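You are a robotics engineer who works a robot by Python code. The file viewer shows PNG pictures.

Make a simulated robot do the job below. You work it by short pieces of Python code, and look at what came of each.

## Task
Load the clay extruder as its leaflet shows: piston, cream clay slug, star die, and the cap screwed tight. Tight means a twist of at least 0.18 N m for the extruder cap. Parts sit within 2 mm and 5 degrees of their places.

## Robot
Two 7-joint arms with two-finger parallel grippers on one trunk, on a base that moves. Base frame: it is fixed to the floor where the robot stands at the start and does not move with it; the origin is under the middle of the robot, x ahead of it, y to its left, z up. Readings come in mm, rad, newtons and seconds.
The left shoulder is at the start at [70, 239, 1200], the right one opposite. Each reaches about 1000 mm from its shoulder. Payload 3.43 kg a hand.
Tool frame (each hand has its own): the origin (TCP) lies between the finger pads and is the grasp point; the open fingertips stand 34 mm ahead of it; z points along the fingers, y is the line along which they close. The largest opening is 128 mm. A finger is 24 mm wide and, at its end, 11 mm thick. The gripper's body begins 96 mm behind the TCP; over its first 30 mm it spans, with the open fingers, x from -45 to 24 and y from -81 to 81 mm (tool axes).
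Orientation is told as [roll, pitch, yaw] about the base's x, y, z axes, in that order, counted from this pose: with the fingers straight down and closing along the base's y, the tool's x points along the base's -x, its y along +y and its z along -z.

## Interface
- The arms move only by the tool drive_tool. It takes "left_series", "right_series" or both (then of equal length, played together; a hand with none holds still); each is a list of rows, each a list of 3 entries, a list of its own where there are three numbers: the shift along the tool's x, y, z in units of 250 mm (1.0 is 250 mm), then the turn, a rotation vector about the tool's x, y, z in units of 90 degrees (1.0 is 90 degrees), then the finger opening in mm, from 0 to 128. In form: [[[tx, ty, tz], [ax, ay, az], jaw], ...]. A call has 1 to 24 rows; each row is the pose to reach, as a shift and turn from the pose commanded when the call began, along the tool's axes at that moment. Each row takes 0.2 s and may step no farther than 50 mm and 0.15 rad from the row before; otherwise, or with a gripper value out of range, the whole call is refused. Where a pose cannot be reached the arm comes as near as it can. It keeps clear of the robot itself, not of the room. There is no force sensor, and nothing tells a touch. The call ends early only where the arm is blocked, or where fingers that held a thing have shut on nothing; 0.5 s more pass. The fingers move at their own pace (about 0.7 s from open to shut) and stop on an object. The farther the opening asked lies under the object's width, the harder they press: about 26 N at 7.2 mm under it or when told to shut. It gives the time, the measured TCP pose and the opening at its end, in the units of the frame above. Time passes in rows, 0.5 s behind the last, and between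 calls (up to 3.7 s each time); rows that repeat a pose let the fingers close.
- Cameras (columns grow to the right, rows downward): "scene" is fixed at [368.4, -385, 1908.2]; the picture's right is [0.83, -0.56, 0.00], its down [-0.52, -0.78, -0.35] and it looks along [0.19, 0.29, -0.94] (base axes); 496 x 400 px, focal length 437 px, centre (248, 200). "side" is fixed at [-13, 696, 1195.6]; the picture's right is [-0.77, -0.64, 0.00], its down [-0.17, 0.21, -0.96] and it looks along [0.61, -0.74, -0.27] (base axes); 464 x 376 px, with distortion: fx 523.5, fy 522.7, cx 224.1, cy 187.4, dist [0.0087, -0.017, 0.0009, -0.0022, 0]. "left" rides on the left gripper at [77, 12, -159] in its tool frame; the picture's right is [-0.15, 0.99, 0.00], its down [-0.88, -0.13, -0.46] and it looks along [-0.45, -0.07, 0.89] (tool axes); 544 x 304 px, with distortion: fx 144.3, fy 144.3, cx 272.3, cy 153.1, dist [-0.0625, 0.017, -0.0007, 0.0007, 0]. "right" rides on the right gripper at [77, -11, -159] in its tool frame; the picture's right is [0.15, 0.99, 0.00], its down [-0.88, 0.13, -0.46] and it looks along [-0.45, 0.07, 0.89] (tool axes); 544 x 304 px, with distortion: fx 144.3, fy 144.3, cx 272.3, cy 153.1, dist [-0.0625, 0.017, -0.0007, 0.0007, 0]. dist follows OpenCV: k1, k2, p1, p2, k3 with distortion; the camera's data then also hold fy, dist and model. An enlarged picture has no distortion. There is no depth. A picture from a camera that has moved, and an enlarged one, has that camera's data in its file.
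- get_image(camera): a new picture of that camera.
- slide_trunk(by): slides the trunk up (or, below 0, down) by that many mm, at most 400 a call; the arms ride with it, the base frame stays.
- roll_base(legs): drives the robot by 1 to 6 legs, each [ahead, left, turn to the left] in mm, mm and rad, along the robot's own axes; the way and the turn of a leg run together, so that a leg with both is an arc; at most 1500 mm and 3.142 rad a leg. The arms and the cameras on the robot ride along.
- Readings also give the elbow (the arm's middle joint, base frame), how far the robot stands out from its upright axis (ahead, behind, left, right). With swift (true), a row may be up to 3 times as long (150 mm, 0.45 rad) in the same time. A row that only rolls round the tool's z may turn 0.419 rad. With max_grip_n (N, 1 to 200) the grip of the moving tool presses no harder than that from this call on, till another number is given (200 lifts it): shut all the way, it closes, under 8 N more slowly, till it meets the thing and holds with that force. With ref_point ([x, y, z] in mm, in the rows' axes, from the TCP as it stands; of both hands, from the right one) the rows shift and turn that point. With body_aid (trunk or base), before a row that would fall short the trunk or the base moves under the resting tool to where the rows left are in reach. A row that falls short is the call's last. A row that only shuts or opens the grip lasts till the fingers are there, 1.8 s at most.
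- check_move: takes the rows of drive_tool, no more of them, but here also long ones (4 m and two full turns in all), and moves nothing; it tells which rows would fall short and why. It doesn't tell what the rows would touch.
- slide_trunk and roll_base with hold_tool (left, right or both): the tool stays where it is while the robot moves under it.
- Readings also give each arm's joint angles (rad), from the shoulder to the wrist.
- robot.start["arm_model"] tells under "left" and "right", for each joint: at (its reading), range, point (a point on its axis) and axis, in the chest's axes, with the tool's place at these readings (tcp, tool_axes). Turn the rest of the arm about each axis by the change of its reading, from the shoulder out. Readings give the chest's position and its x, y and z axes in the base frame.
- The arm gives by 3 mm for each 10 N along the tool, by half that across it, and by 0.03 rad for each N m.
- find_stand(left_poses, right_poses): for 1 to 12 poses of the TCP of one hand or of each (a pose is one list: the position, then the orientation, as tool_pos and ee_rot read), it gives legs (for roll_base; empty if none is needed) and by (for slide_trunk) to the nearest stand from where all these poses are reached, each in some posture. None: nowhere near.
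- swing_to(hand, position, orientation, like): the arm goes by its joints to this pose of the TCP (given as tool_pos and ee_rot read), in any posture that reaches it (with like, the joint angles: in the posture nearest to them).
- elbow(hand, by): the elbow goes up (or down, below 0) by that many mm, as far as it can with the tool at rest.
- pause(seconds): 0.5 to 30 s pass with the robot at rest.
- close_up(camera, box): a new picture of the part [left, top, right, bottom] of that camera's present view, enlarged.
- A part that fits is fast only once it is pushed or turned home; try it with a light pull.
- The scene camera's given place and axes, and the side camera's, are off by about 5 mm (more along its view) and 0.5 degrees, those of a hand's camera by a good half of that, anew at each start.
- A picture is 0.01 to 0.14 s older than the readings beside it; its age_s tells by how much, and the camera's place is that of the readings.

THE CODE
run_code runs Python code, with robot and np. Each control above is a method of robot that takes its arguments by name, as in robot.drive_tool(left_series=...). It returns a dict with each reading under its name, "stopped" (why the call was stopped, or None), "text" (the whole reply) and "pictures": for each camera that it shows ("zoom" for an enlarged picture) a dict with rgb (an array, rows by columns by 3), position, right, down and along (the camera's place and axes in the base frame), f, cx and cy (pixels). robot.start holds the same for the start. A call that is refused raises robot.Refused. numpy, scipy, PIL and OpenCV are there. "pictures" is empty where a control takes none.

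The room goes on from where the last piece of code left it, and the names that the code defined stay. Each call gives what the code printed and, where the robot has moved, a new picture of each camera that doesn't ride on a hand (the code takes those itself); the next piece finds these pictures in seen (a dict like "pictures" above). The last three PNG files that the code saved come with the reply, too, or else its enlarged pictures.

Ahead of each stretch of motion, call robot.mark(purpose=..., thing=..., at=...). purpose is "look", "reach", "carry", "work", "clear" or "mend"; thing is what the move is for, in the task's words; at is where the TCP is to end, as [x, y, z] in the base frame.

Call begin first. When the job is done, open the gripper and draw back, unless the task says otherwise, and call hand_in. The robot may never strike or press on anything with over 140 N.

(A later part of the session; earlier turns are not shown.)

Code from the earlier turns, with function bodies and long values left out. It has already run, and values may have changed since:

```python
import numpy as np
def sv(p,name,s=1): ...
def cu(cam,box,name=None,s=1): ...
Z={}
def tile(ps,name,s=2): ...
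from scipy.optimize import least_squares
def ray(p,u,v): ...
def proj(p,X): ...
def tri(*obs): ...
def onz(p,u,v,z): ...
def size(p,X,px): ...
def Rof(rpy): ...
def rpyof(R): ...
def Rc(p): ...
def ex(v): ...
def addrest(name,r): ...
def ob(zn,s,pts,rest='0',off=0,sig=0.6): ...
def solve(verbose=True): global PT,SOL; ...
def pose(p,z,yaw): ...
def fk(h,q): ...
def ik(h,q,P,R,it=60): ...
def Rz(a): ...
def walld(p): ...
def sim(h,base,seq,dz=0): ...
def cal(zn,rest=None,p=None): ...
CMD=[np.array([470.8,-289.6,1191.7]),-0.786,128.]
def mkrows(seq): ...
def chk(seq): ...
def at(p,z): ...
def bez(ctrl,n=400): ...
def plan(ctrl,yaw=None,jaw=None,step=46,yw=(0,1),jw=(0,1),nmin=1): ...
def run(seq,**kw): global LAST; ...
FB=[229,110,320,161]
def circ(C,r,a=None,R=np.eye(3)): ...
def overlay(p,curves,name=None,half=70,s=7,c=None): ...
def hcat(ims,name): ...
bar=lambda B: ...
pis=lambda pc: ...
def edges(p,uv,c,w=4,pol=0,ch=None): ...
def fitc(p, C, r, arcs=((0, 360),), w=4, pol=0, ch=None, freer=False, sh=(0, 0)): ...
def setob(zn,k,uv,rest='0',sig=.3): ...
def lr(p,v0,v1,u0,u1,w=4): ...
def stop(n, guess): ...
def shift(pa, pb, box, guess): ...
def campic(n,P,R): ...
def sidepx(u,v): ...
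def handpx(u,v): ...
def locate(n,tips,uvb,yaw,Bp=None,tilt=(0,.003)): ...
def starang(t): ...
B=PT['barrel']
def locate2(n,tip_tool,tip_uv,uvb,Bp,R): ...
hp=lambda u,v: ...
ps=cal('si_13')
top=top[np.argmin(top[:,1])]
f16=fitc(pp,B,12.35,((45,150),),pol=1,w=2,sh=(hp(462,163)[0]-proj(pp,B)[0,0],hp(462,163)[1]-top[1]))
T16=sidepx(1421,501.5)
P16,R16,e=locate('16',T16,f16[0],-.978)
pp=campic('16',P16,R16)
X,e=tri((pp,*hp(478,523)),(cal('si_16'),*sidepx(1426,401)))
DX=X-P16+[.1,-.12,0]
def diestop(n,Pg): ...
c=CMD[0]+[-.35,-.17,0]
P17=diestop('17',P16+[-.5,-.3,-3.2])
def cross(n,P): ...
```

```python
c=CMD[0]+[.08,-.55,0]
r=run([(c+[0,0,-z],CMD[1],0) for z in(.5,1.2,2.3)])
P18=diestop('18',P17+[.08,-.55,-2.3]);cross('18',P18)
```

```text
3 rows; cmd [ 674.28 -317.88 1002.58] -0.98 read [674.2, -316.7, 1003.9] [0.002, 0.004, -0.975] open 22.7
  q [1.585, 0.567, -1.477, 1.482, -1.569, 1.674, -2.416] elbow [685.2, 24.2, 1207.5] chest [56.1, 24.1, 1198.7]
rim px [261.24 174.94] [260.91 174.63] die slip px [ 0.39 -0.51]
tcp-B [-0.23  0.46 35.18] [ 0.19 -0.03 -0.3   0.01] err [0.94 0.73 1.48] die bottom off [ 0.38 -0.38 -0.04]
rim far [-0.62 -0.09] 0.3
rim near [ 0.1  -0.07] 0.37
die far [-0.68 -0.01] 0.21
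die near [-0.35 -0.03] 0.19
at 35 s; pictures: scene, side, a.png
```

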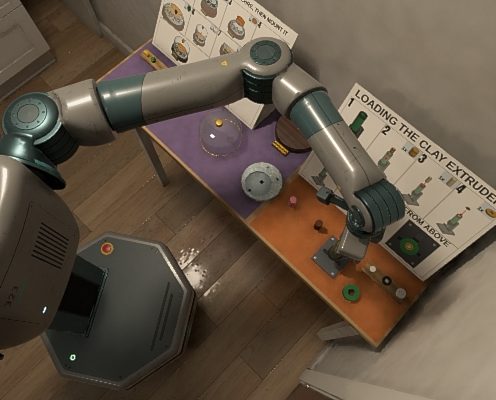

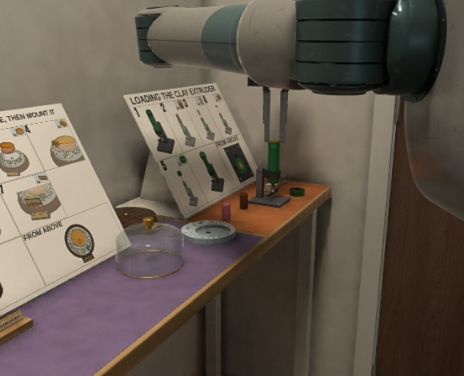

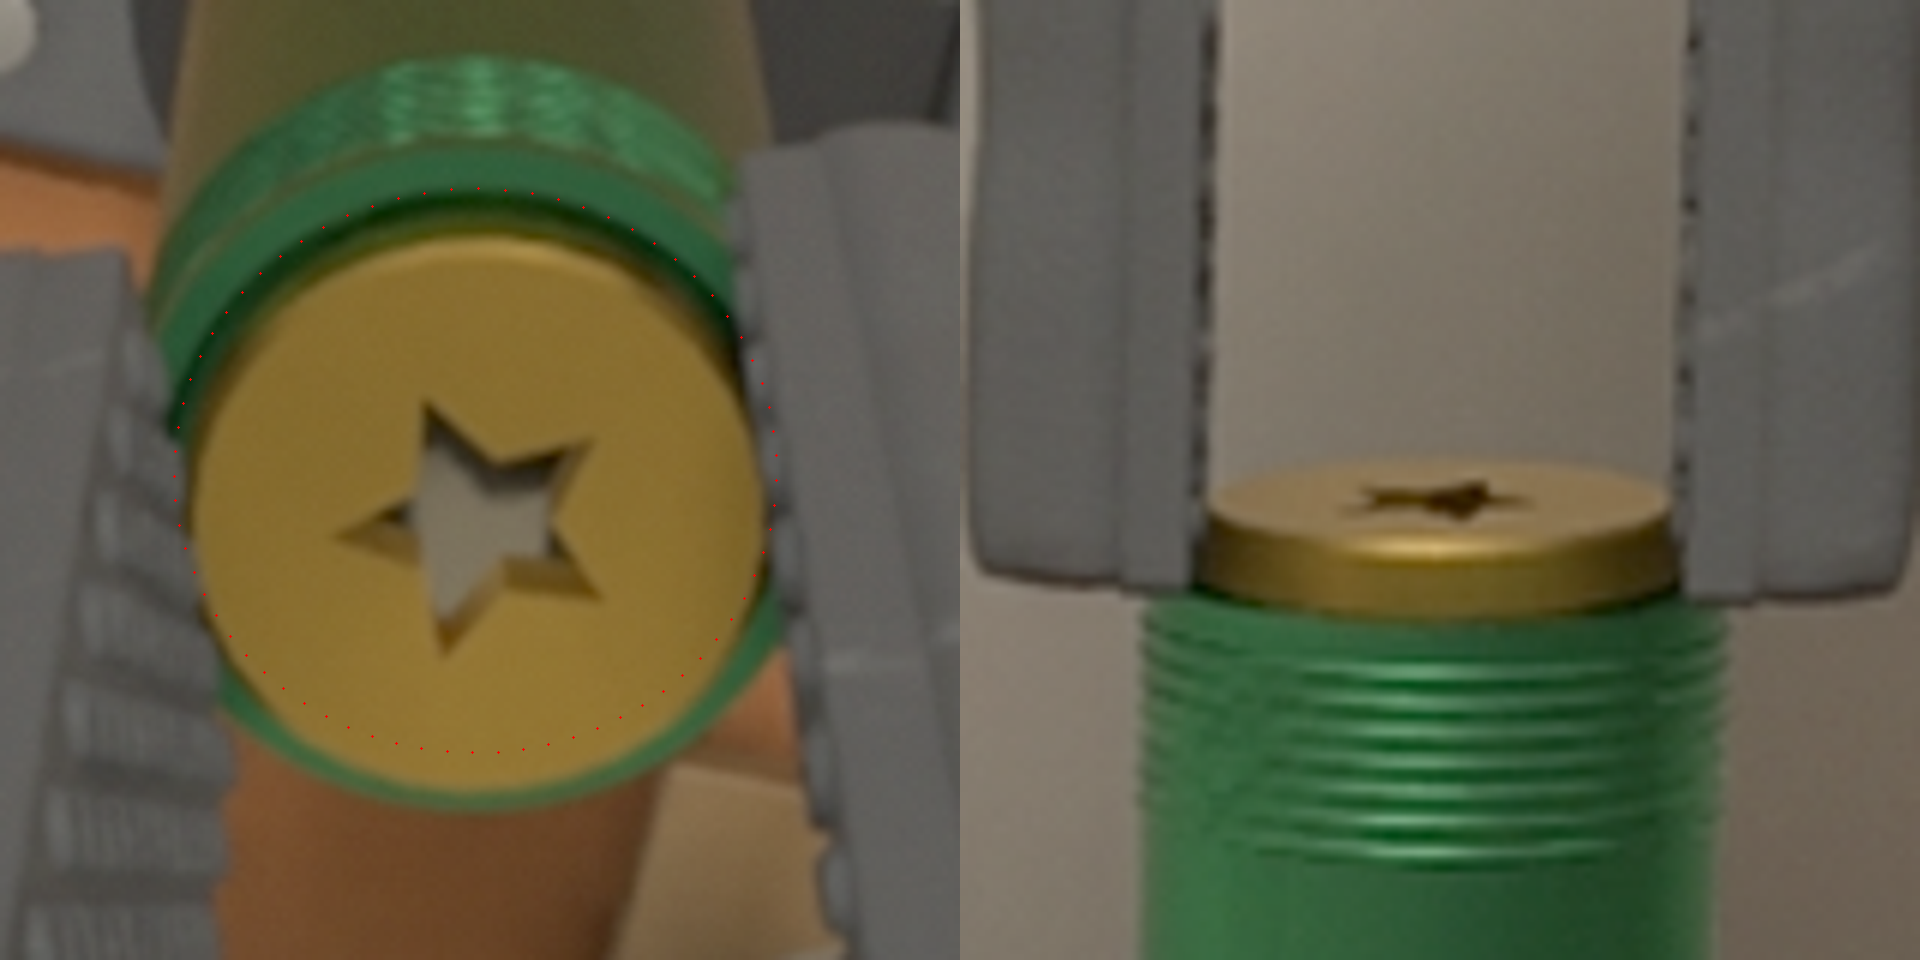

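```python
c=CMD[0]+[-.08,.12,0]
r=run([(c+[0,0,-1.0],CMD[1],0)])
P19=diestop('19',P18+[-.08,.12,-1]);cross('19',P19)
```

```text
1 rows; cmd [ 674.2  -317.76 1001.58] -0.98 read [673.9, -316.9, 1003.8] [0.002, 0.004, -0.975] open 22.7
  q [1.585, 0.565, -1.477, 1.482, -1.569, 1.674, -2.416] elbow [680.3, 19.8, 1207.7] chest [55.3, 23.6, 1199.4]
rim px [261.98 175.22] [261.87 174.93] die slip px [ 0.4  -0.54]
tcp-B [-0.24  0.3  34.57] [-0.34  0.06  0.55 -0.02] err [1.01 0.45 1.87] die bottom off [ 0.37 -0.54 -0.65]
rim far [-0.53  0.04] 0.27
rim near [0.09 0.07] 0.29
die far [-0.82 -0.09] 0.19
die near [-0.46  0.05] 0.26
at 35 s; pictures: scene, side, a.png
```

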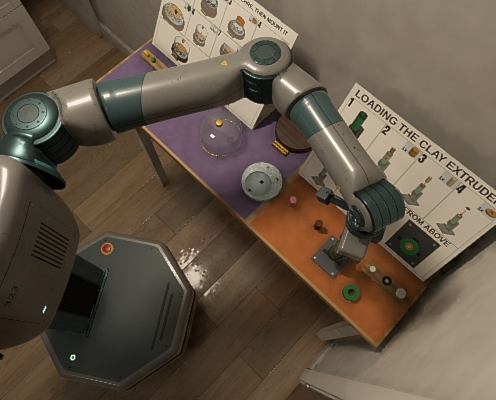

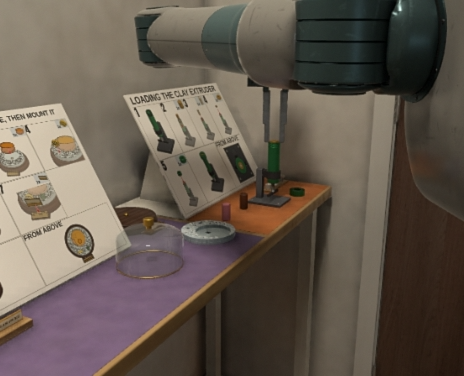

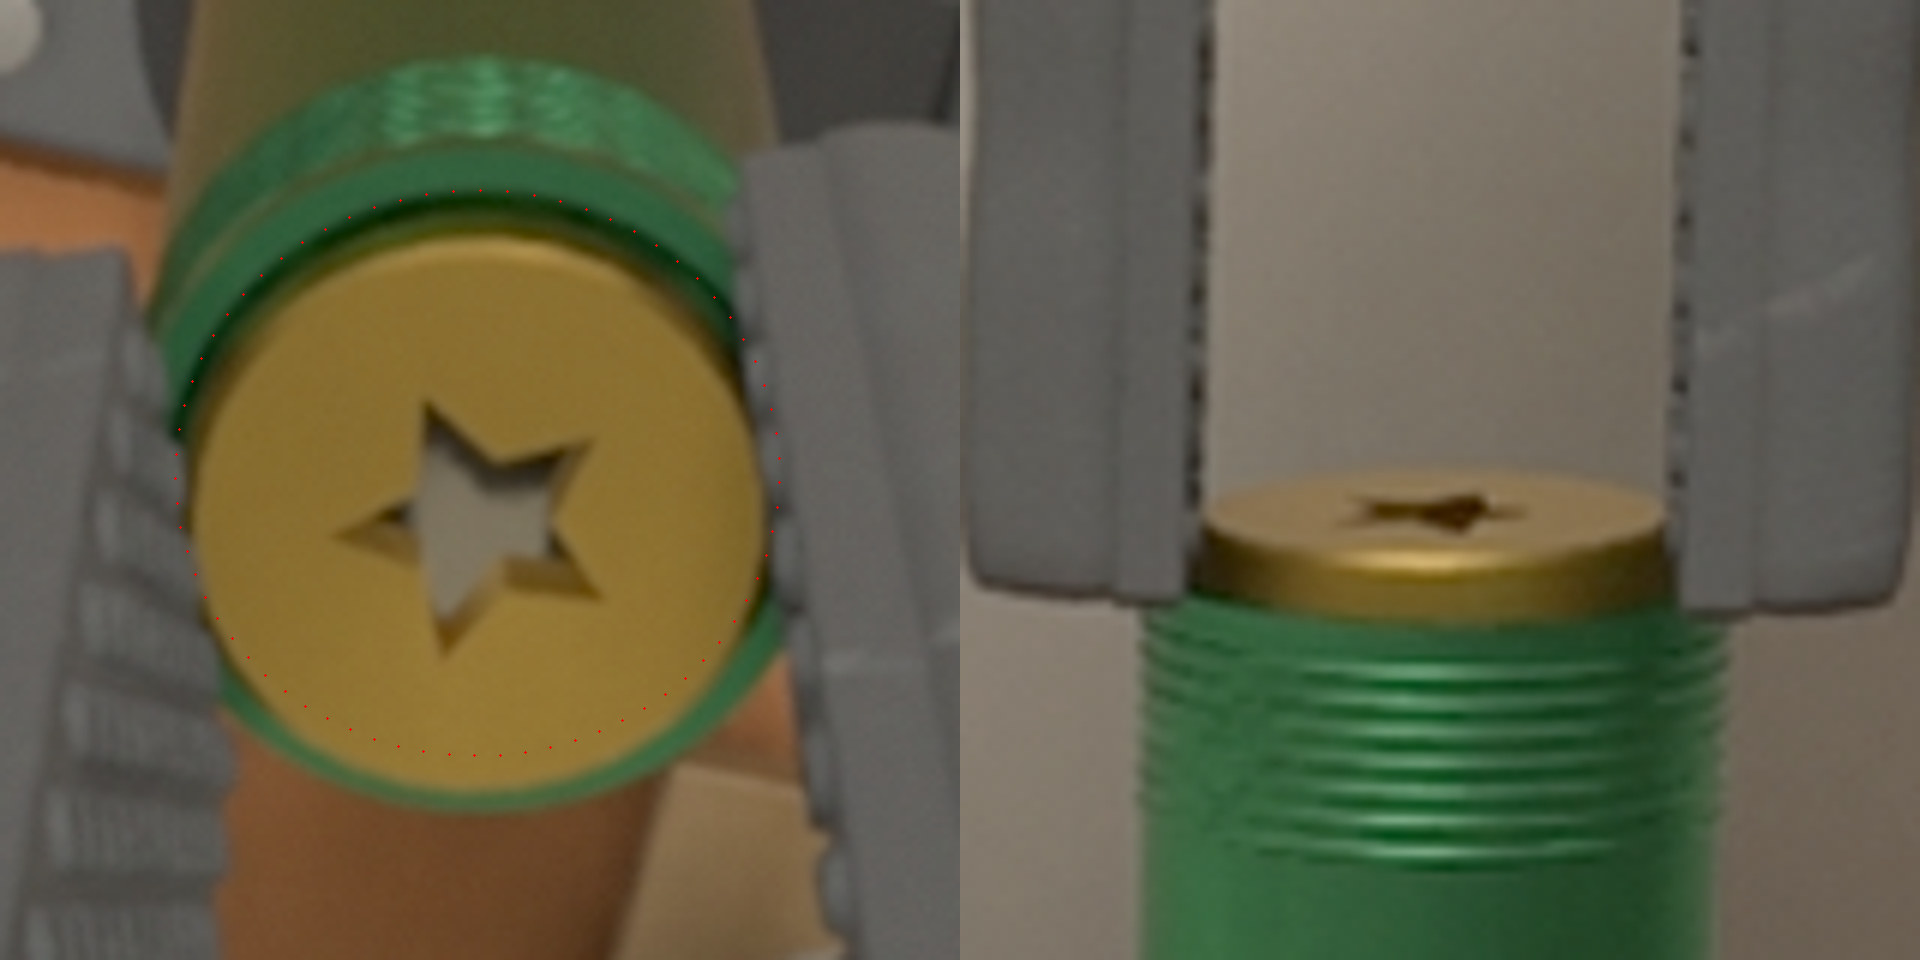

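```python
robot.mark(purpose='clear',thing='star die',at=CMD[0].tolist())
r=run([(CMD[0],CMD[1],38)])
stop('20',None)
hcat([overlay(Z['l_20'],[],half=80,s=6,c=(262,175)),overlay(Z['si_20'],[],half=60,s=8,c=(227,210))],'a.png')
```

```text
1 rows; cmd [ 674.2  -317.76 1001.58] -0.98 read [673.8, -317.0, 1003.6] [0.002, 0.004, -0.975] open 38.2
  q [1.585, 0.565, -1.477, 1.482, -1.571, 1.674, -2.414] elbow [684.2, 22.1, 1208.3] chest [55.5, 23.3, 1199.4]
at 36 s; pictures: scene, side, a.png
```

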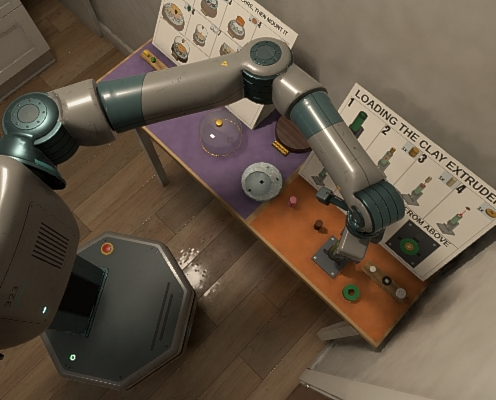

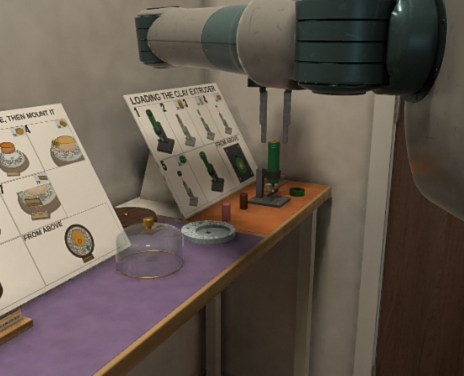

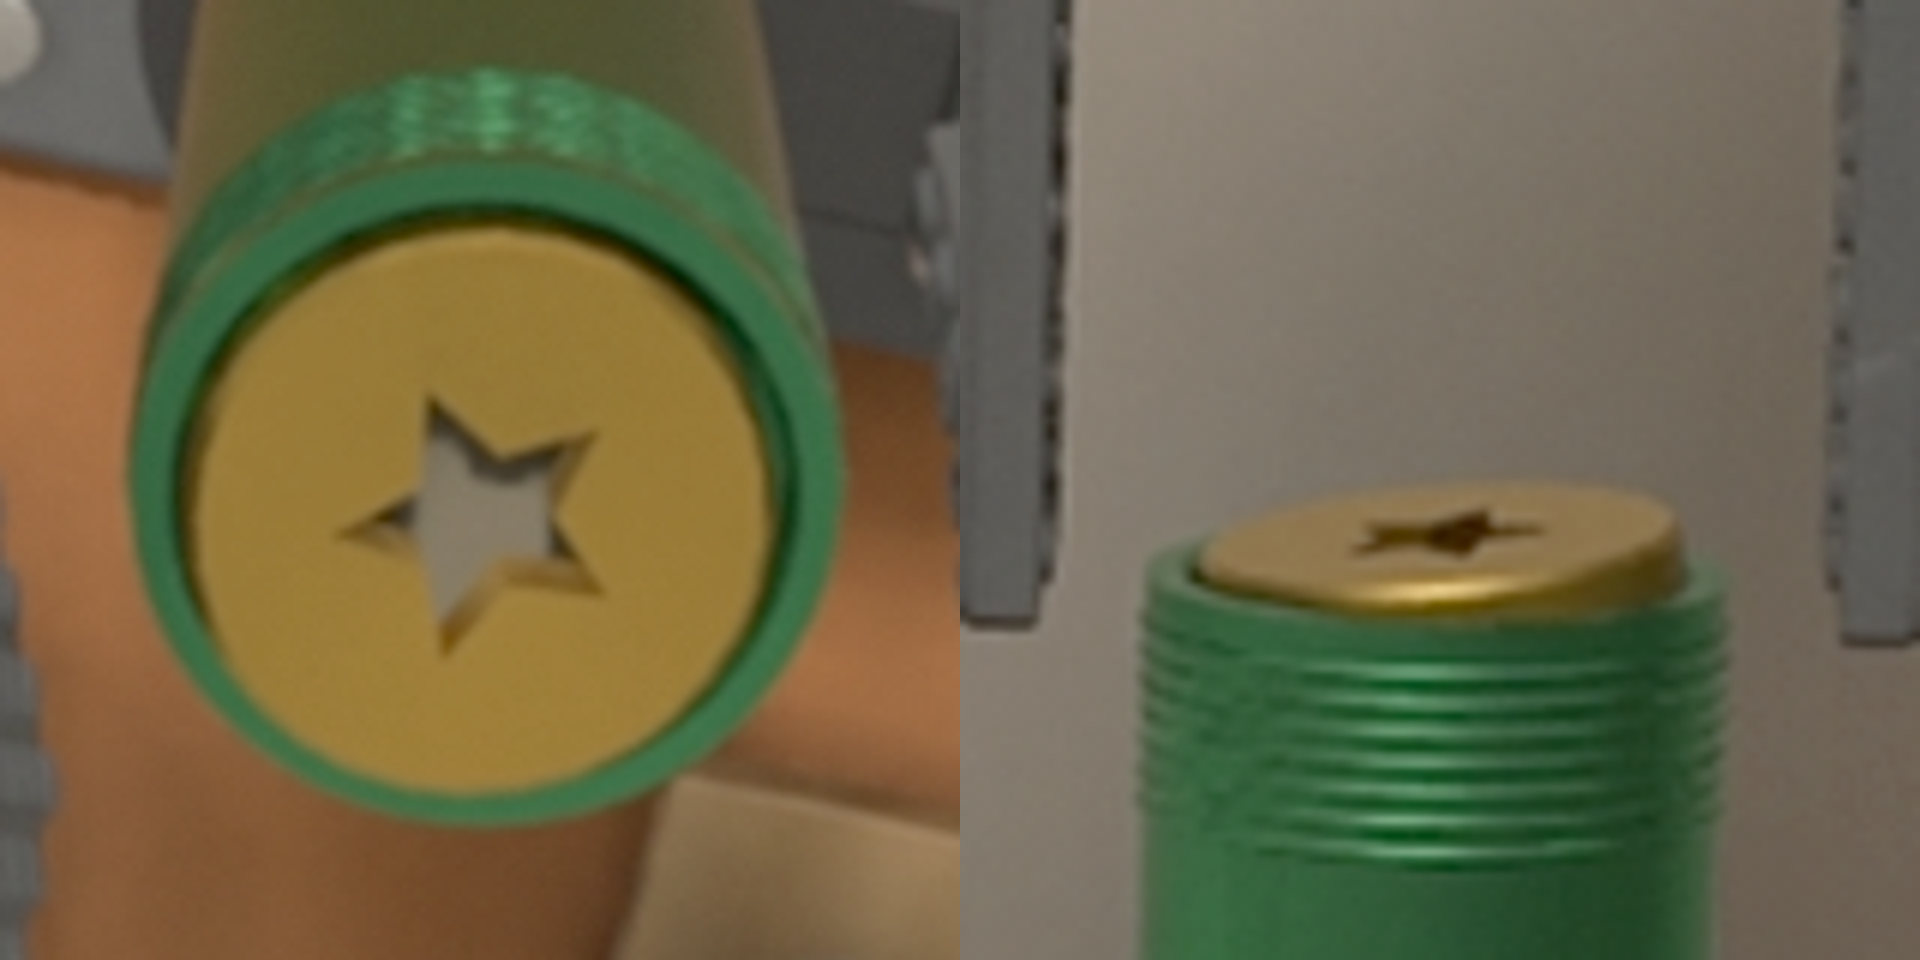

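```python
stop('20',None)
T20=sidepx(1439,638)
f20=fitc(campic('20',P19+[-.3,-.3,-1.4],R16),B,12.35,((20,160),),pol=1,w=2.5);
P20,_,e=locate('20',T20,f20[0],-.978);print(P20-B,e,'err',P20-CMD[0])
pg=campic('20',P20,R16);ps=cal('si_20')
fo=fitc(pg,B-[0,0,.15],14.45,((180,360),),w=3);print('rim',(R16.T@(onz(pg,*fo[0],B[2]-.15)-B))[:2])
Xd,e=tri((pg,*hp(482,518)),(ps,*sidepx(1437,535)));print('die top centre',R16.T@(Xd-B),e)
# top face outline in the side picture
pts=np.array([sidepx(*k) for k in[(1203,563),(1240,528),(1320,499),(1420,482),(1520,478),(1610,484),(1660,497),(1671,512),(1630,544),(1540,572),(1440,586),(1330,592),(1240,586)]])
def f(x):
    uv=proj(ps,circ(Xd+[0,0,x[2]],11.6,np.linspace(0,6.283,720),ex([x[0],x[1],0])))
    return np.array([np.linalg.norm(uv-q,axis=1).min() for q in pts])
s=min((least_squares(f,[a,b,0],diff_step=1e-2) for a in(-.08,.08) for b in(-.05,.05)),key=lambda s:s.cost)
nrm=ex([s.x[0],s.x[1],0])[:,2];print(s.x,s.cost,'normal',nrm,'high side dir',np.degrees(np.arctan2(-nrm[1],-nrm[0])),'finger -y dir',np.degrees(-.98)-90)
Rd=ex([s.x[0],s.x[1],0]);print('die bottom centre',R16.T@(Xd-3.8*nrm-B))
cv=[circ(B,12.35),circ(Xd,11.6,None,Rd),circ(Xd-3.8*nrm,11.8,None,Rd)]
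hcat([overlay(pg,cv,half=80,s=6,c=(262,175)),overlay(ps,cv,half=60,s=8,c=(227,210))],'a.png')
```

```text
[-0.43  0.21 33.36] [-0.1   0.02  0.17 -0.  ] err [0.82 0.36 0.66]
rim [-0.58  0.02]
die top centre [-0.22  0.   -2.26] [0.09, 0.09]
[-0.11  0.08  0.02] 0.4013860354967216 normal [0.08 0.11 0.99] high side dir -125.36132790455913 finger -y dir -146.14986392282069
die bottom centre [-0.41 -0.46  1.51]
at 36 s; pictures: a.png
```

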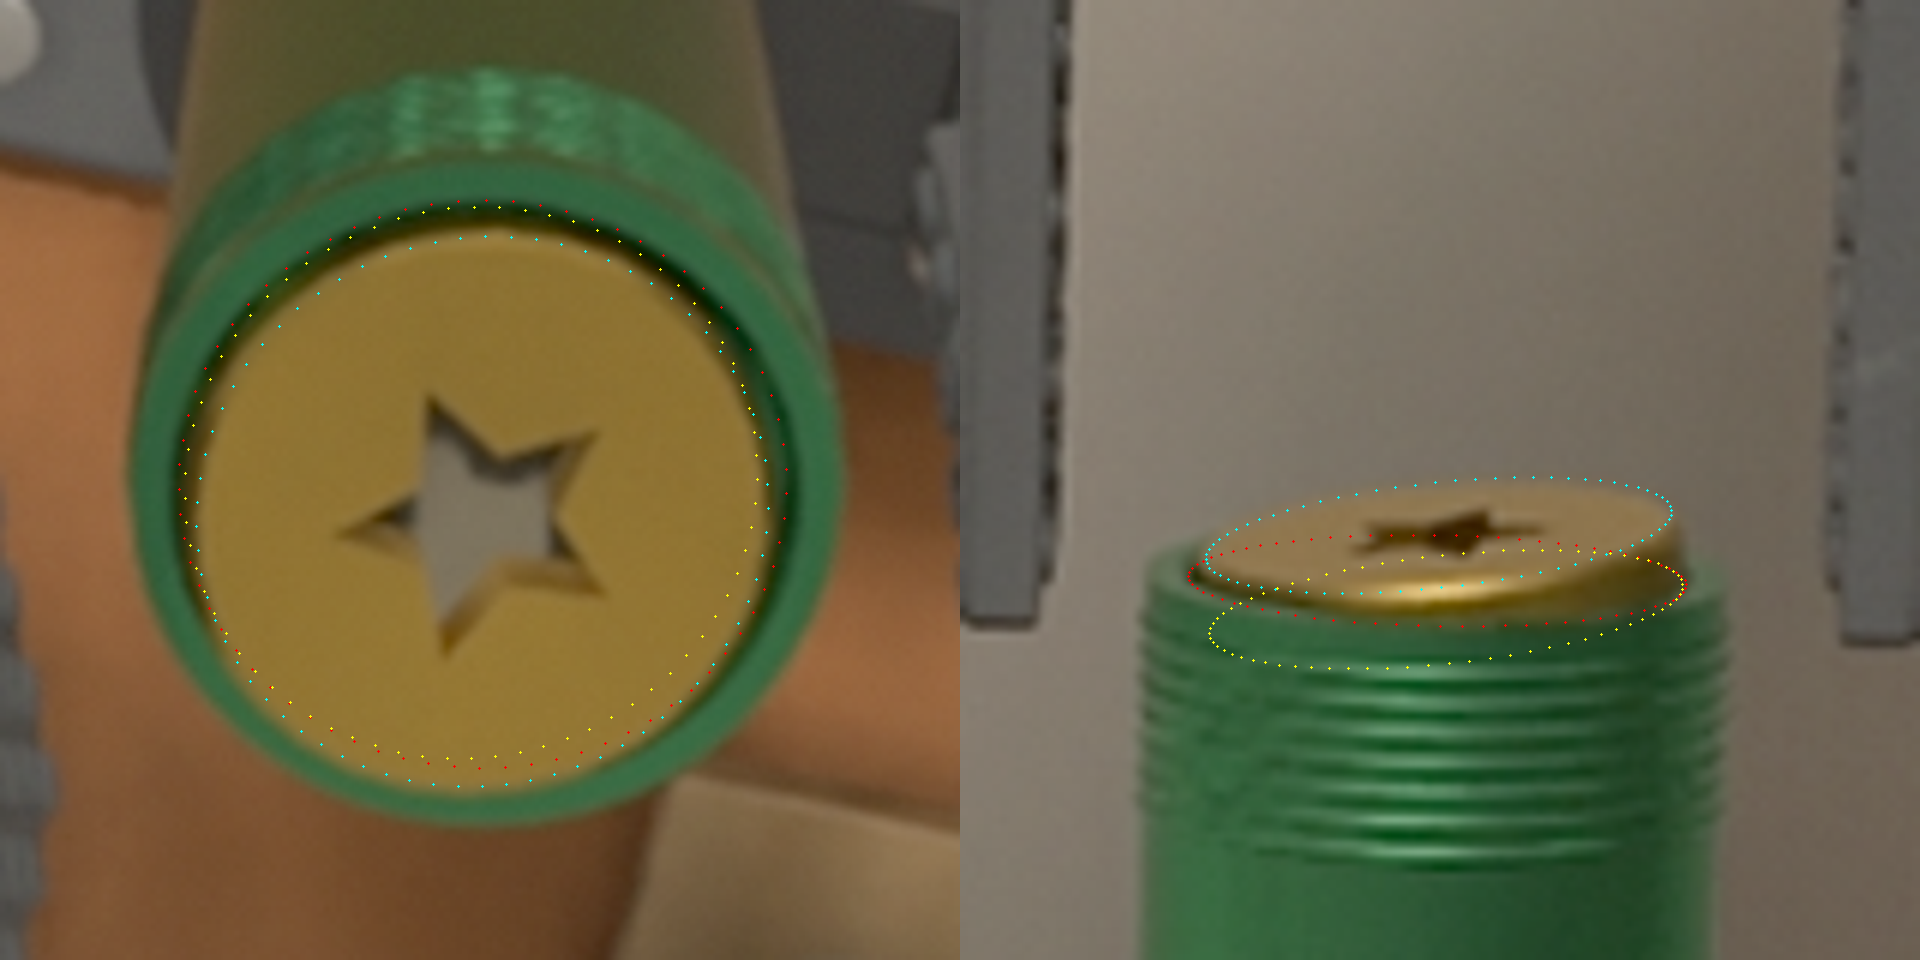

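```python
c=CMD[0]+[0,0,2.8]
robot.mark(purpose='mend',thing='star die',at=c.tolist())
r=run([(c+[0,0,-.8],-.87,35),(c,-.73,31),(c,-.62,29)],max_grip_n=4)
stop('21',None)
R21=Rof([0.002,.003,-.617])
tipc=lambda P,R,o:np.array([P+R@[a,b*(o/2+.78),34] for b in(-1,1) for a in np.linspace(-11.7,11.7,12)])
f21=fitc(campic('21',c+[.8,.4,.3],R21),B-[0,0,.15],14.45,((180,360),),w=6)
def loc_z(n,uv,Bp,z,R):
    pg=campic(n,at(B,z),R);return at(B,z)+(Bp-onz(pg,*uv,Bp[2]))
P21=loc_z('21',f21[0],B-[0,0,.15],c[2]+.3,R21);print(P21-B,R21.T@(P21-B))
hcat([overlay(campic('21',P21,R21),[circ(B,14.45)],half=80,s=6,c=(262,175)),overlay(cal('si_21'),[tipc(P21,R21,r['left_opening'])],half=60,s=8,c=(227,210))],'a.png')
```

```text
3 rows; cmd [ 674.2  -317.76 1004.38] -0.62 read [675.1, -317.1, 1004.5] [0.006, -0.001, -0.619] open 27.8
  q [1.585, 0.565, -1.475, 1.487, -1.574, 1.679, -2.053] elbow [683.1, 23.2, 1208.2] chest [55.4, 23.4, 1199.4]
[-0.91 -0.64 35.8 ] [  0.48  -0.98 -35.8 ]
at 37 s; pictures: scene, side, a.png
```

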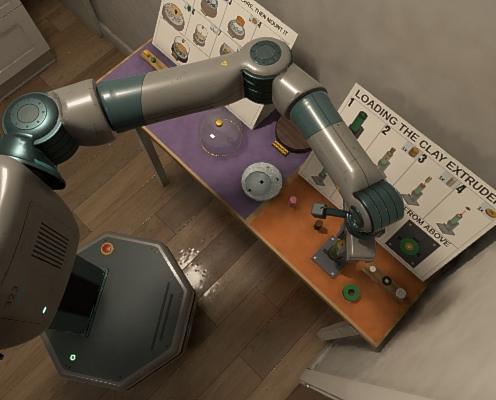

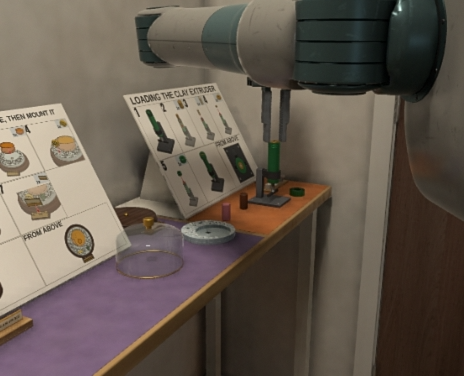

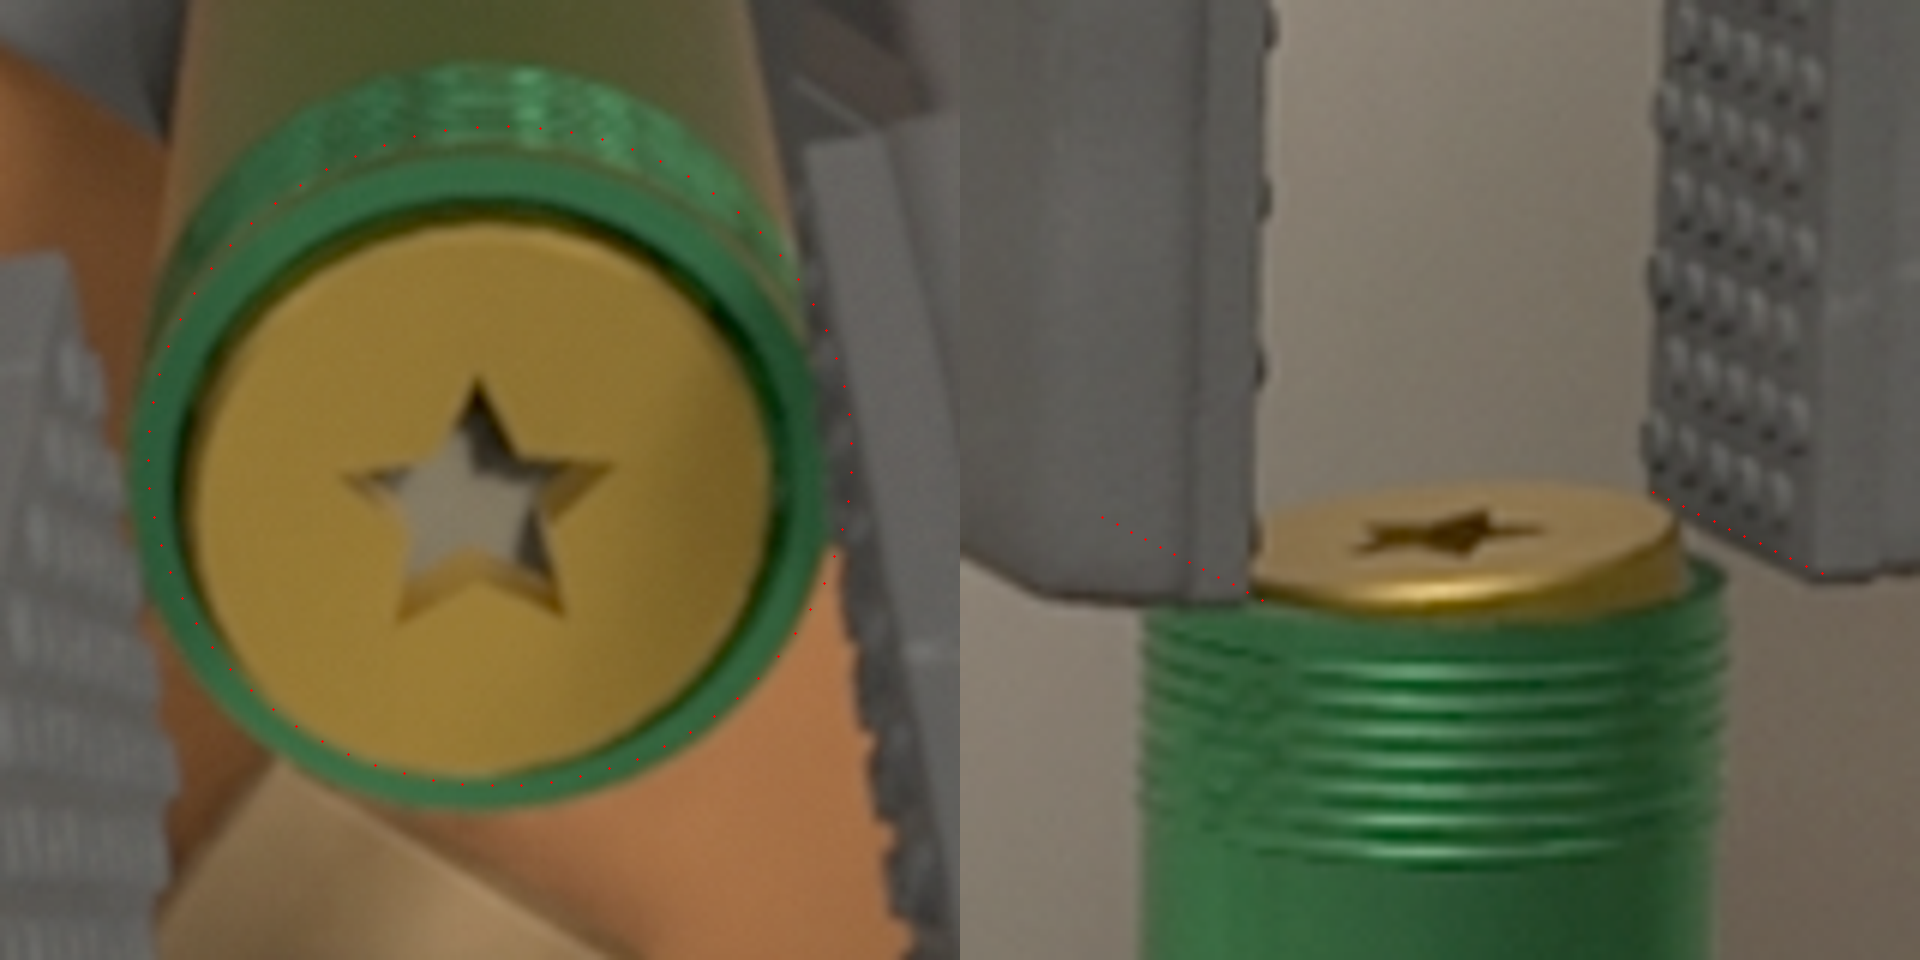

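```python
r=run([(CMD[0],CMD[1],21.5)],max_grip_n=4)
stop('22',None)
hcat([overlay(Z['l_22'],[],half=80,s=6,c=(262,175)),overlay(Z['si_22'],[],half=60,s=8,c=(227,210))],'a.png')
```

```text
1 rows; cmd [ 674.2  -317.76 1004.38] -0.62 read [675.4, -316.7, 1004.7] [-0.001, 0.0, -0.619] open 20.6
  q [1.585, 0.569, -1.471, 1.489, -1.571, 1.676, -2.056] elbow [683.8, 23.2, 1206.1] chest [55.5, 23.5, 1199.4]
at 38 s; pictures: scene, side, a.png
```

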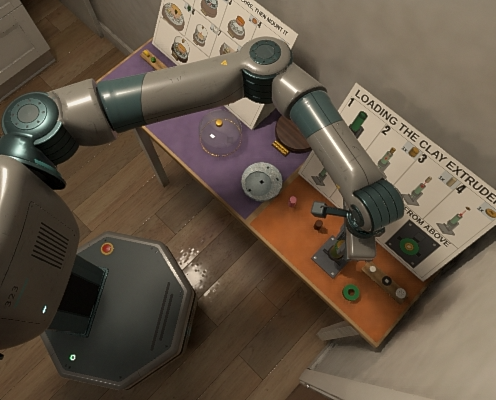

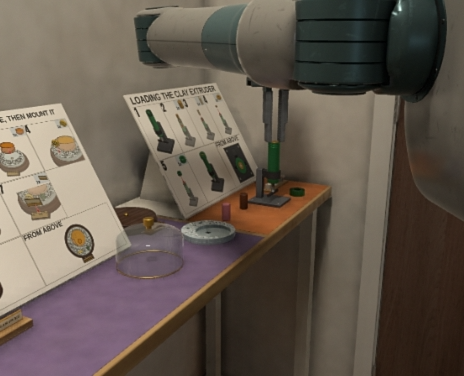

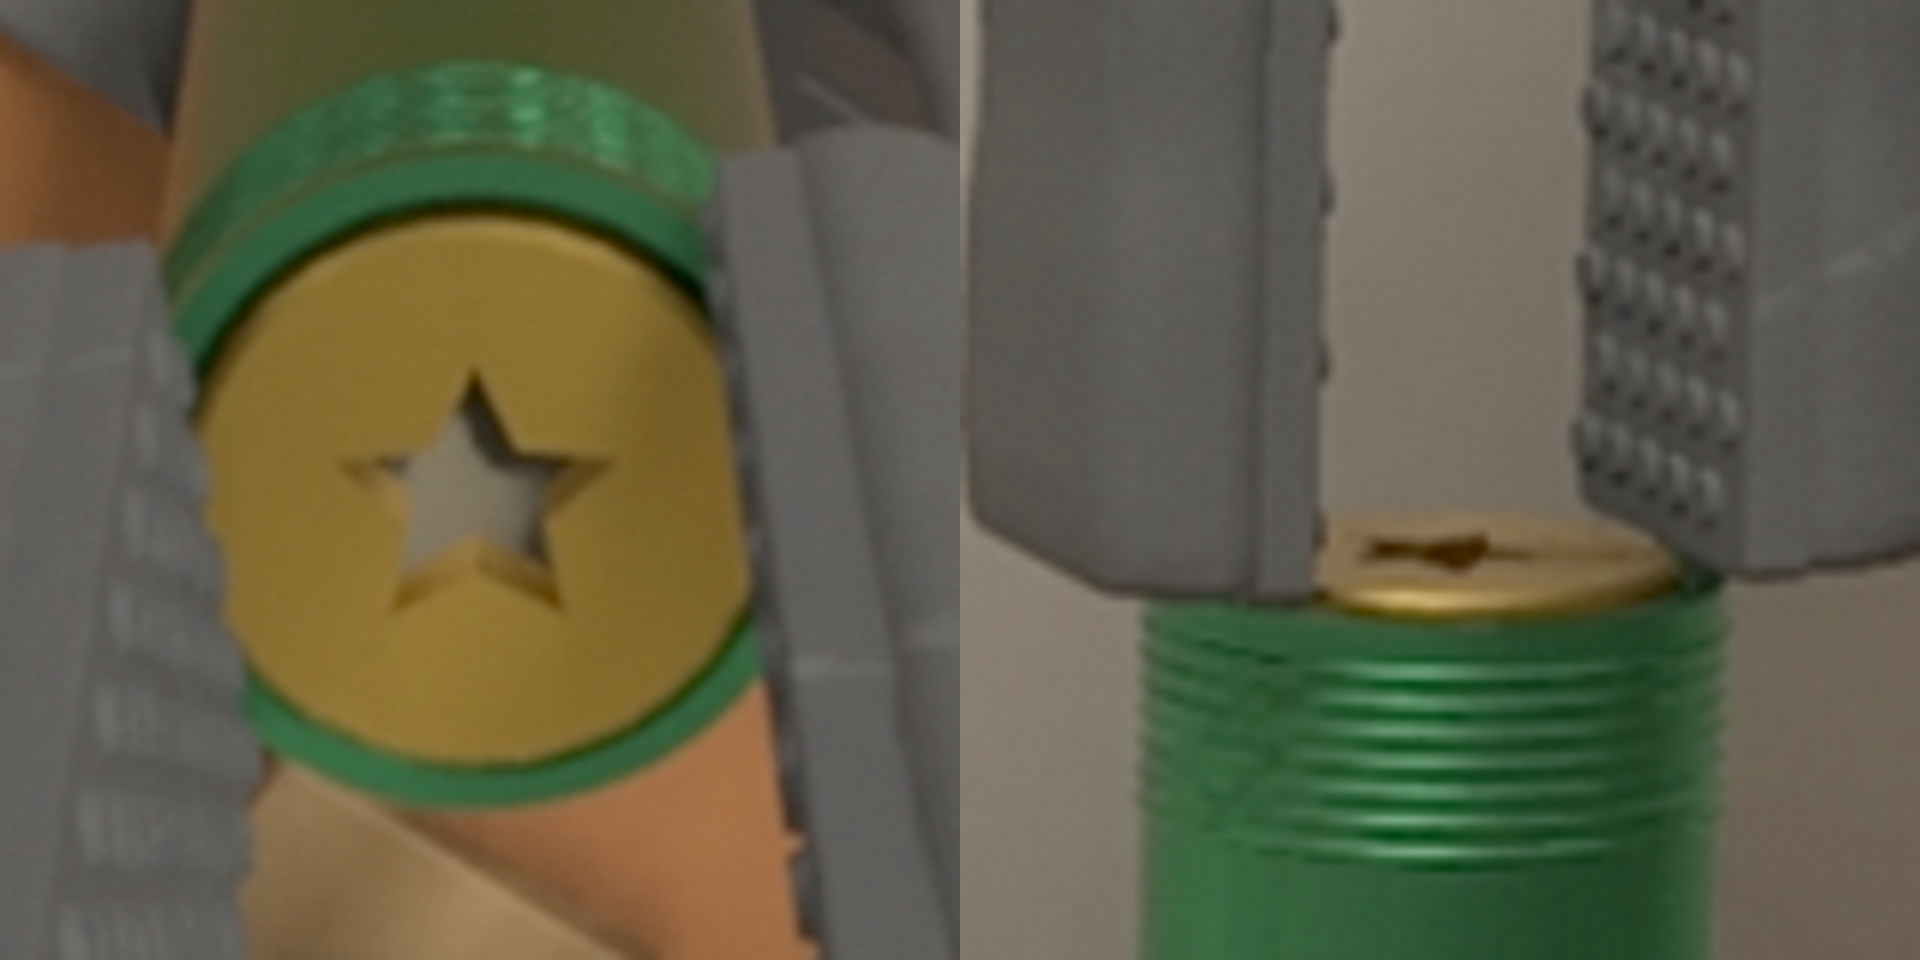

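```python
C=PT['cap'];G=at(C,C[2]+34-11)+[-.3,-.3,-.5]
seq=plan([CMD[0]+[0,-5,40],at(G,1060),at(G,980),G],yaw=1.85,jaw=58,yw=(0,.92),jw=(0,.3))
for s in seq: print(s[0],round(s[1],2),round(s[2]),round(np.linalg.norm(s[0][:2]-B[:2])))
c=chk(seq);print(c)
if c.startswith('every') and all(s[0][2]>1005 or np.linalg.norm(s[0][:2]-B[:2])>68 for s in seq):
    robot.mark(purpose='reach',thing='cap',at=G.tolist())
    r=run(seq,max_grip_n=15);addrest('23',r)
    Z['l_23']=cu('left',FB,'a.png',3);Z['si_23']=cu('side',[250,133,335,203],'b.png',2)
```

```text
[ 674.09 -319.51 1010.97] -0.55 25 2
[ 673.38 -327.38 1022.  ] -0.4 31 10
[ 672.23 -338.82 1029.28] -0.26 38 21
[ 670.86 -351.98 1032.46] -0.11 44 35
[ 669.44 -365.46 1031.15] 0.03 51 48
[ 668.14 -377.71 1025.37] 0.18 58 61
[ 667.07 -387.63 1016.09] 0.32 58 71
[ 666.27 -395.09 1004.68] 0.47 58 78
[ 665.68 -400.52  992.16] 0.61 58 83
[ 665.26 -404.44  979.07] 0.75 58 87
[ 664.95 -407.24  965.69] 0.9 58 90
[ 664.74 -409.22  952.16] 1.04 58 92
[ 664.59 -410.59  938.55] 1.19 58 94
[ 664.49 -411.5   924.91] 1.33 58 95
[ 664.43 -412.07  911.25] 1.48 58 95
[ 664.39 -412.4   897.58] 1.62 58 95
[ 664.37 -412.57  883.9 ] 1.77 58 96
[ 664.37 -412.63  870.23] 1.85 58 96
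[ 664.37 -412.64  860.65] 1.85 58 96
[ 664.37 -412.64  855.87] 1.85 58 96
every row is in reach
20 rows; cmd [ 664.37 -412.64  855.87] 1.85 read [664.8, -411.3, 856.2] [-0.004, -0.003, 1.852] open 58.1
  q [1.405, 0.314, -1.548, 1.115, -1.705, 1.475, 0.302] elbow [634.4, -73.8, 1133.7] chest [57.1, 23.8, 1198.9]
at 42 s; pictures: scene, side, a.png, b.png
```

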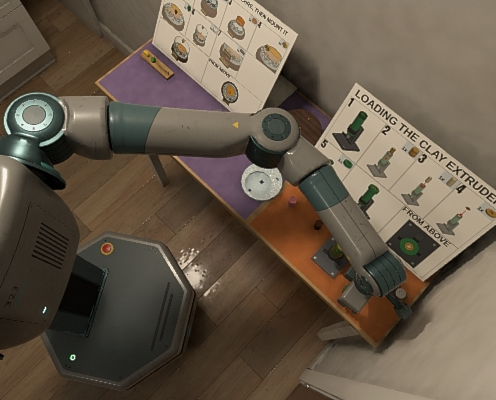

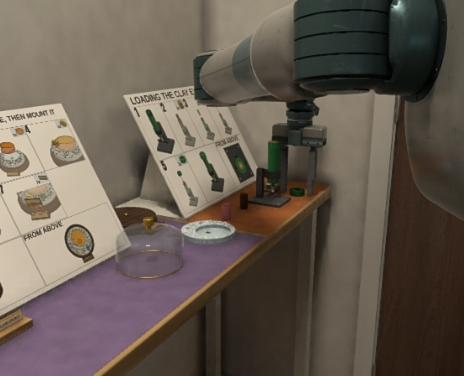

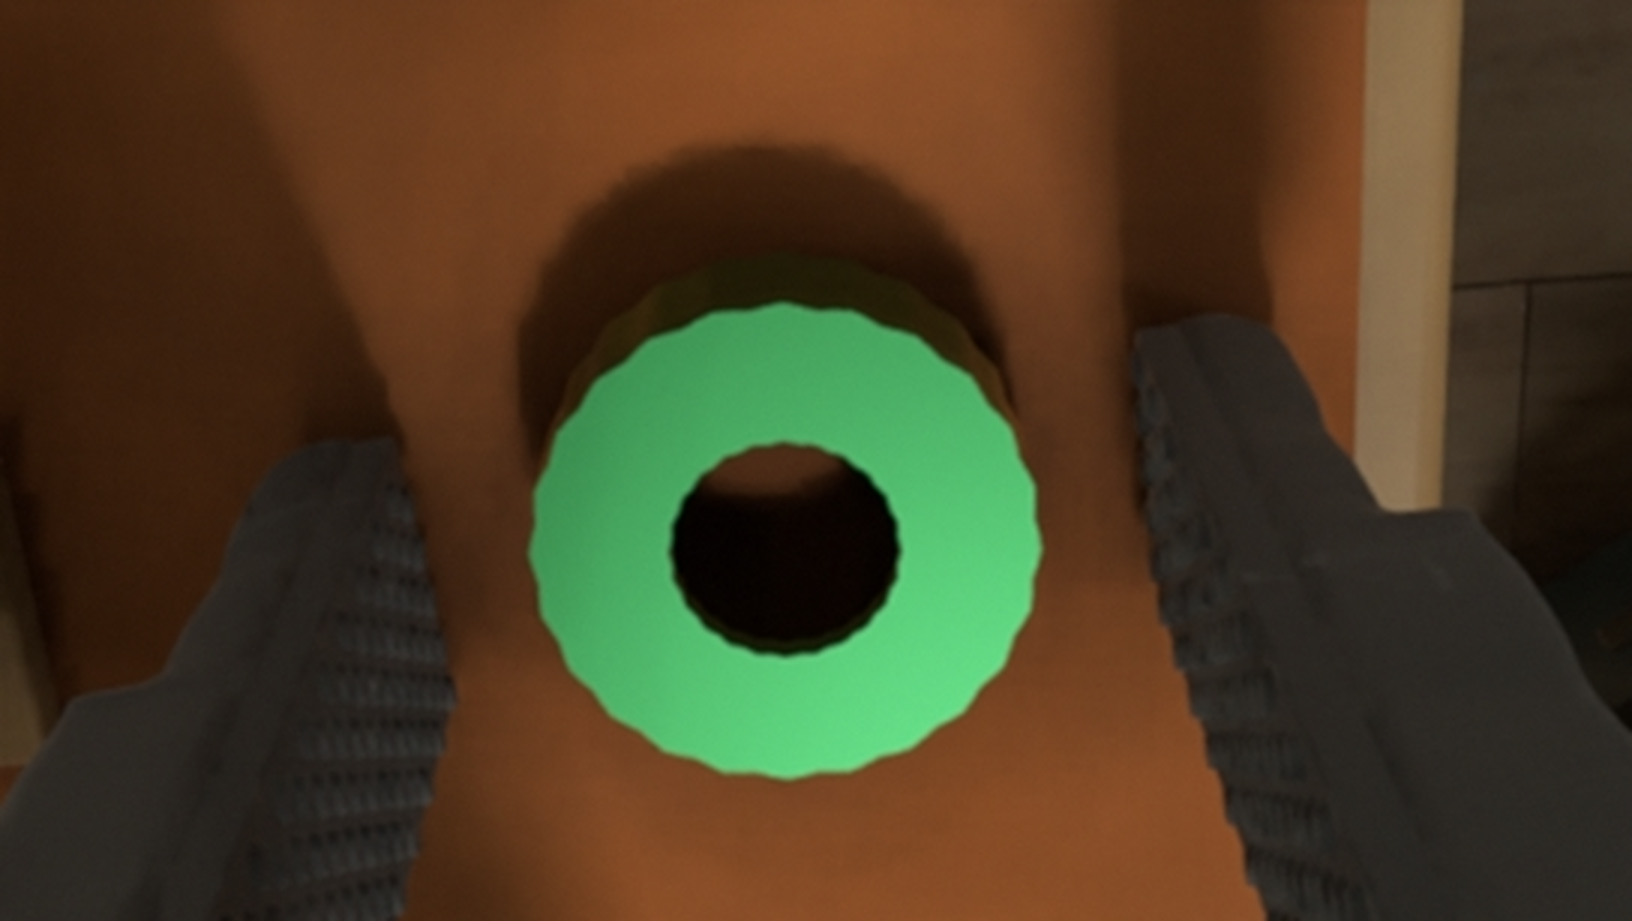

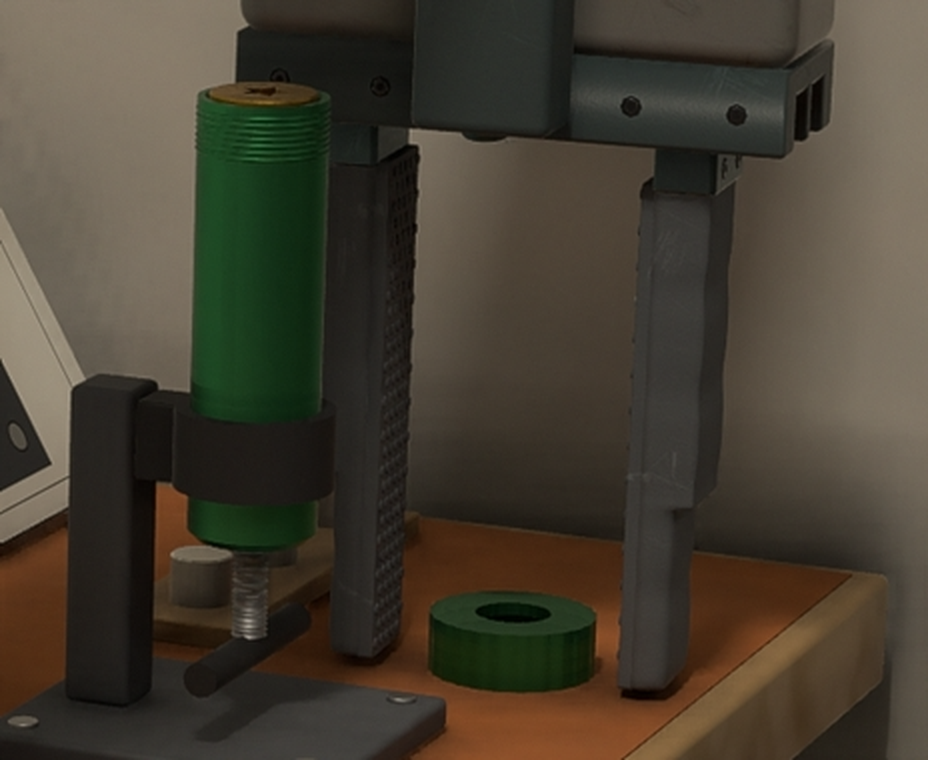

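```python
fc=fitc(cal('l_23'),C,19.5,w=8,freer=True,pol=-1);fh=fitc(cal('l_23'),C,8.7,w=8,freer=True,pol=1);print(fc,fh)
setob('l_23','cap',fh[0],'23')
ob('l_23',3,{('l',1,-1):(391,437),('l',1,1):(1138,330)},rest='23',sig=.6)
ob('si_23',2,{('l',-1,-1):(374,657),('l',-1,1):(620,688),'cap':(514,612)},rest='23',sig=.6)
solve();B=PT['barrel'];C=PT['cap']
P,R=SOL['tl23'];print(P,rpyof(R)*1e3,'cap in tool',R.T@(C-P),'err',P-CMD[0])
```

```text
(array([261.76, 184.  ]), np.float64(19.482640507202962), 0.5628707353705256, array([8.7 , 2.86])) (array([261.73, 183.92]), np.float64(8.797524066069993), 0.2661830628187778, array([8.67, 2.78]))
rms 0.5651519745601369 fin [-0.32  0.79  0.  ]
 big l_fin0 mp1 [-2.35 -0.74]
sc [  3.52  -1.01  -9.27 -14.25   4.22  -2.82] [1.45 1.29 1.11 1.2  1.37 0.95]
si [-2.76 -0.94 -4.33 -2.4  -0.27 -1.93] [1.14 1.09 1.23 0.93 1.03 1.14]
l [-0.69  1.27 -0.45 -4.02  2.94  4.54] [0.26 0.38 0.56 1.39 1.22 0.99]
r [-0.1  -2.46  2.03 -5.63  5.44  0.25] [0.51 0.54 0.63 2.26 2.12 1.45]
l0 [ 0.05 -0.42 -0.36 -1.2   0.86 -0.46] [0.47 0.47 0.43 1.07 1.22 0.93]
l1 [-0.12  0.62  0.08  1.47 -2.2   1.23] [0.54 0.54 0.52 1.22 1.41 1.01]
l2 [ 0.18 -0.87 -1.01 -0.28 -0.05 -0.15] [0.37 0.37 0.37 1.48 1.44 1.38]
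l23 [-0.28  0.44 -0.06 -0.04 -0.01  0.14] [0.46 0.46 0.44 1.5  1.47 1.5 ]
l4 [ 0.3   0.24  0.37  0.79  2.09 -1.43] [0.37 0.37 0.36 1.22 1.44 1.54]
l7 [-0.51  0.09  0.08 -2.45 -1.71  0.59] [0.37 0.37 0.35 1.41 1.31 1.36]
l8 [ 0.2  -0.51  0.24 -0.16  0.09  0.07] [0.57 0.63 0.49 1.45 1.48 1.45]
r0 [-0.02  0.3   0.4   0.55 -0.77  1.02] [0.64 0.6  0.64 1.44 1.5  1.38]
barrel [ 675.62 -317.78  968.81] [0.37 0.36 0.62]
pis [ 604.84 -161.64  841.09] [0.38 0.37 0.63]
slug [543.46 359.49 856.41] [0.58 0.63 0.68]
die [ 743.65 -397.19  841.  ] [0.49 0.46 0.69]
cap [ 664.8  -412.67  833.27] [0.46 0.44 0.67]
mo1 [ 556.03 -126.67  819.16] [0.39 0.38 0.64]
[ 664.52 -410.86  856.14] [  -4.     -2.96 1852.14] cap in tool [ 1.88  0.32 22.86] err [0.16 1.78 0.27]
at 42 s; pictures: none, as the robot has not moved
```

```python
c=CMD[0]+[.15,-1.3,0]
r=run([(c,CMD[1],52),(c,CMD[1],0)],max_grip_n=15);addrest('24',r)
Z['l_24']=cu('left',FB);Z['si_24']=cu('side',[250,133,335,203]);tile([Z['l_24'],Z['si_24']],'a.png',1.8)
def toolpic(n): return campic(n,np.zeros(3),np.eye(3))
fh=fitc(toolpic('24'),np.array([0,0,22.9]),8.8,w=8,freer=True,pol=1);CAPT=onz(toolpic('24'),*fh[0],22.9);print(fh,CAPT)
```

```text
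2 rows; cmd [ 664.52 -413.94  855.87] 1.85 read [664.0, -412.0, 856.7] [0.0, -0.003, 1.851] open 38.3
  q [1.405, 0.311, -1.546, 1.105, -1.702, 1.475, 0.297] elbow [633.2, -72.5, 1129.1] chest [57.0, 23.7, 1198.8]
(array([260.91, 190.44]), np.float64(8.846121165703417), 0.225623072852661, array([-0.51, -1.11])) [ 0.29 -0.08 22.9 ]
at 44 s; pictures: scene, side, a.png
```

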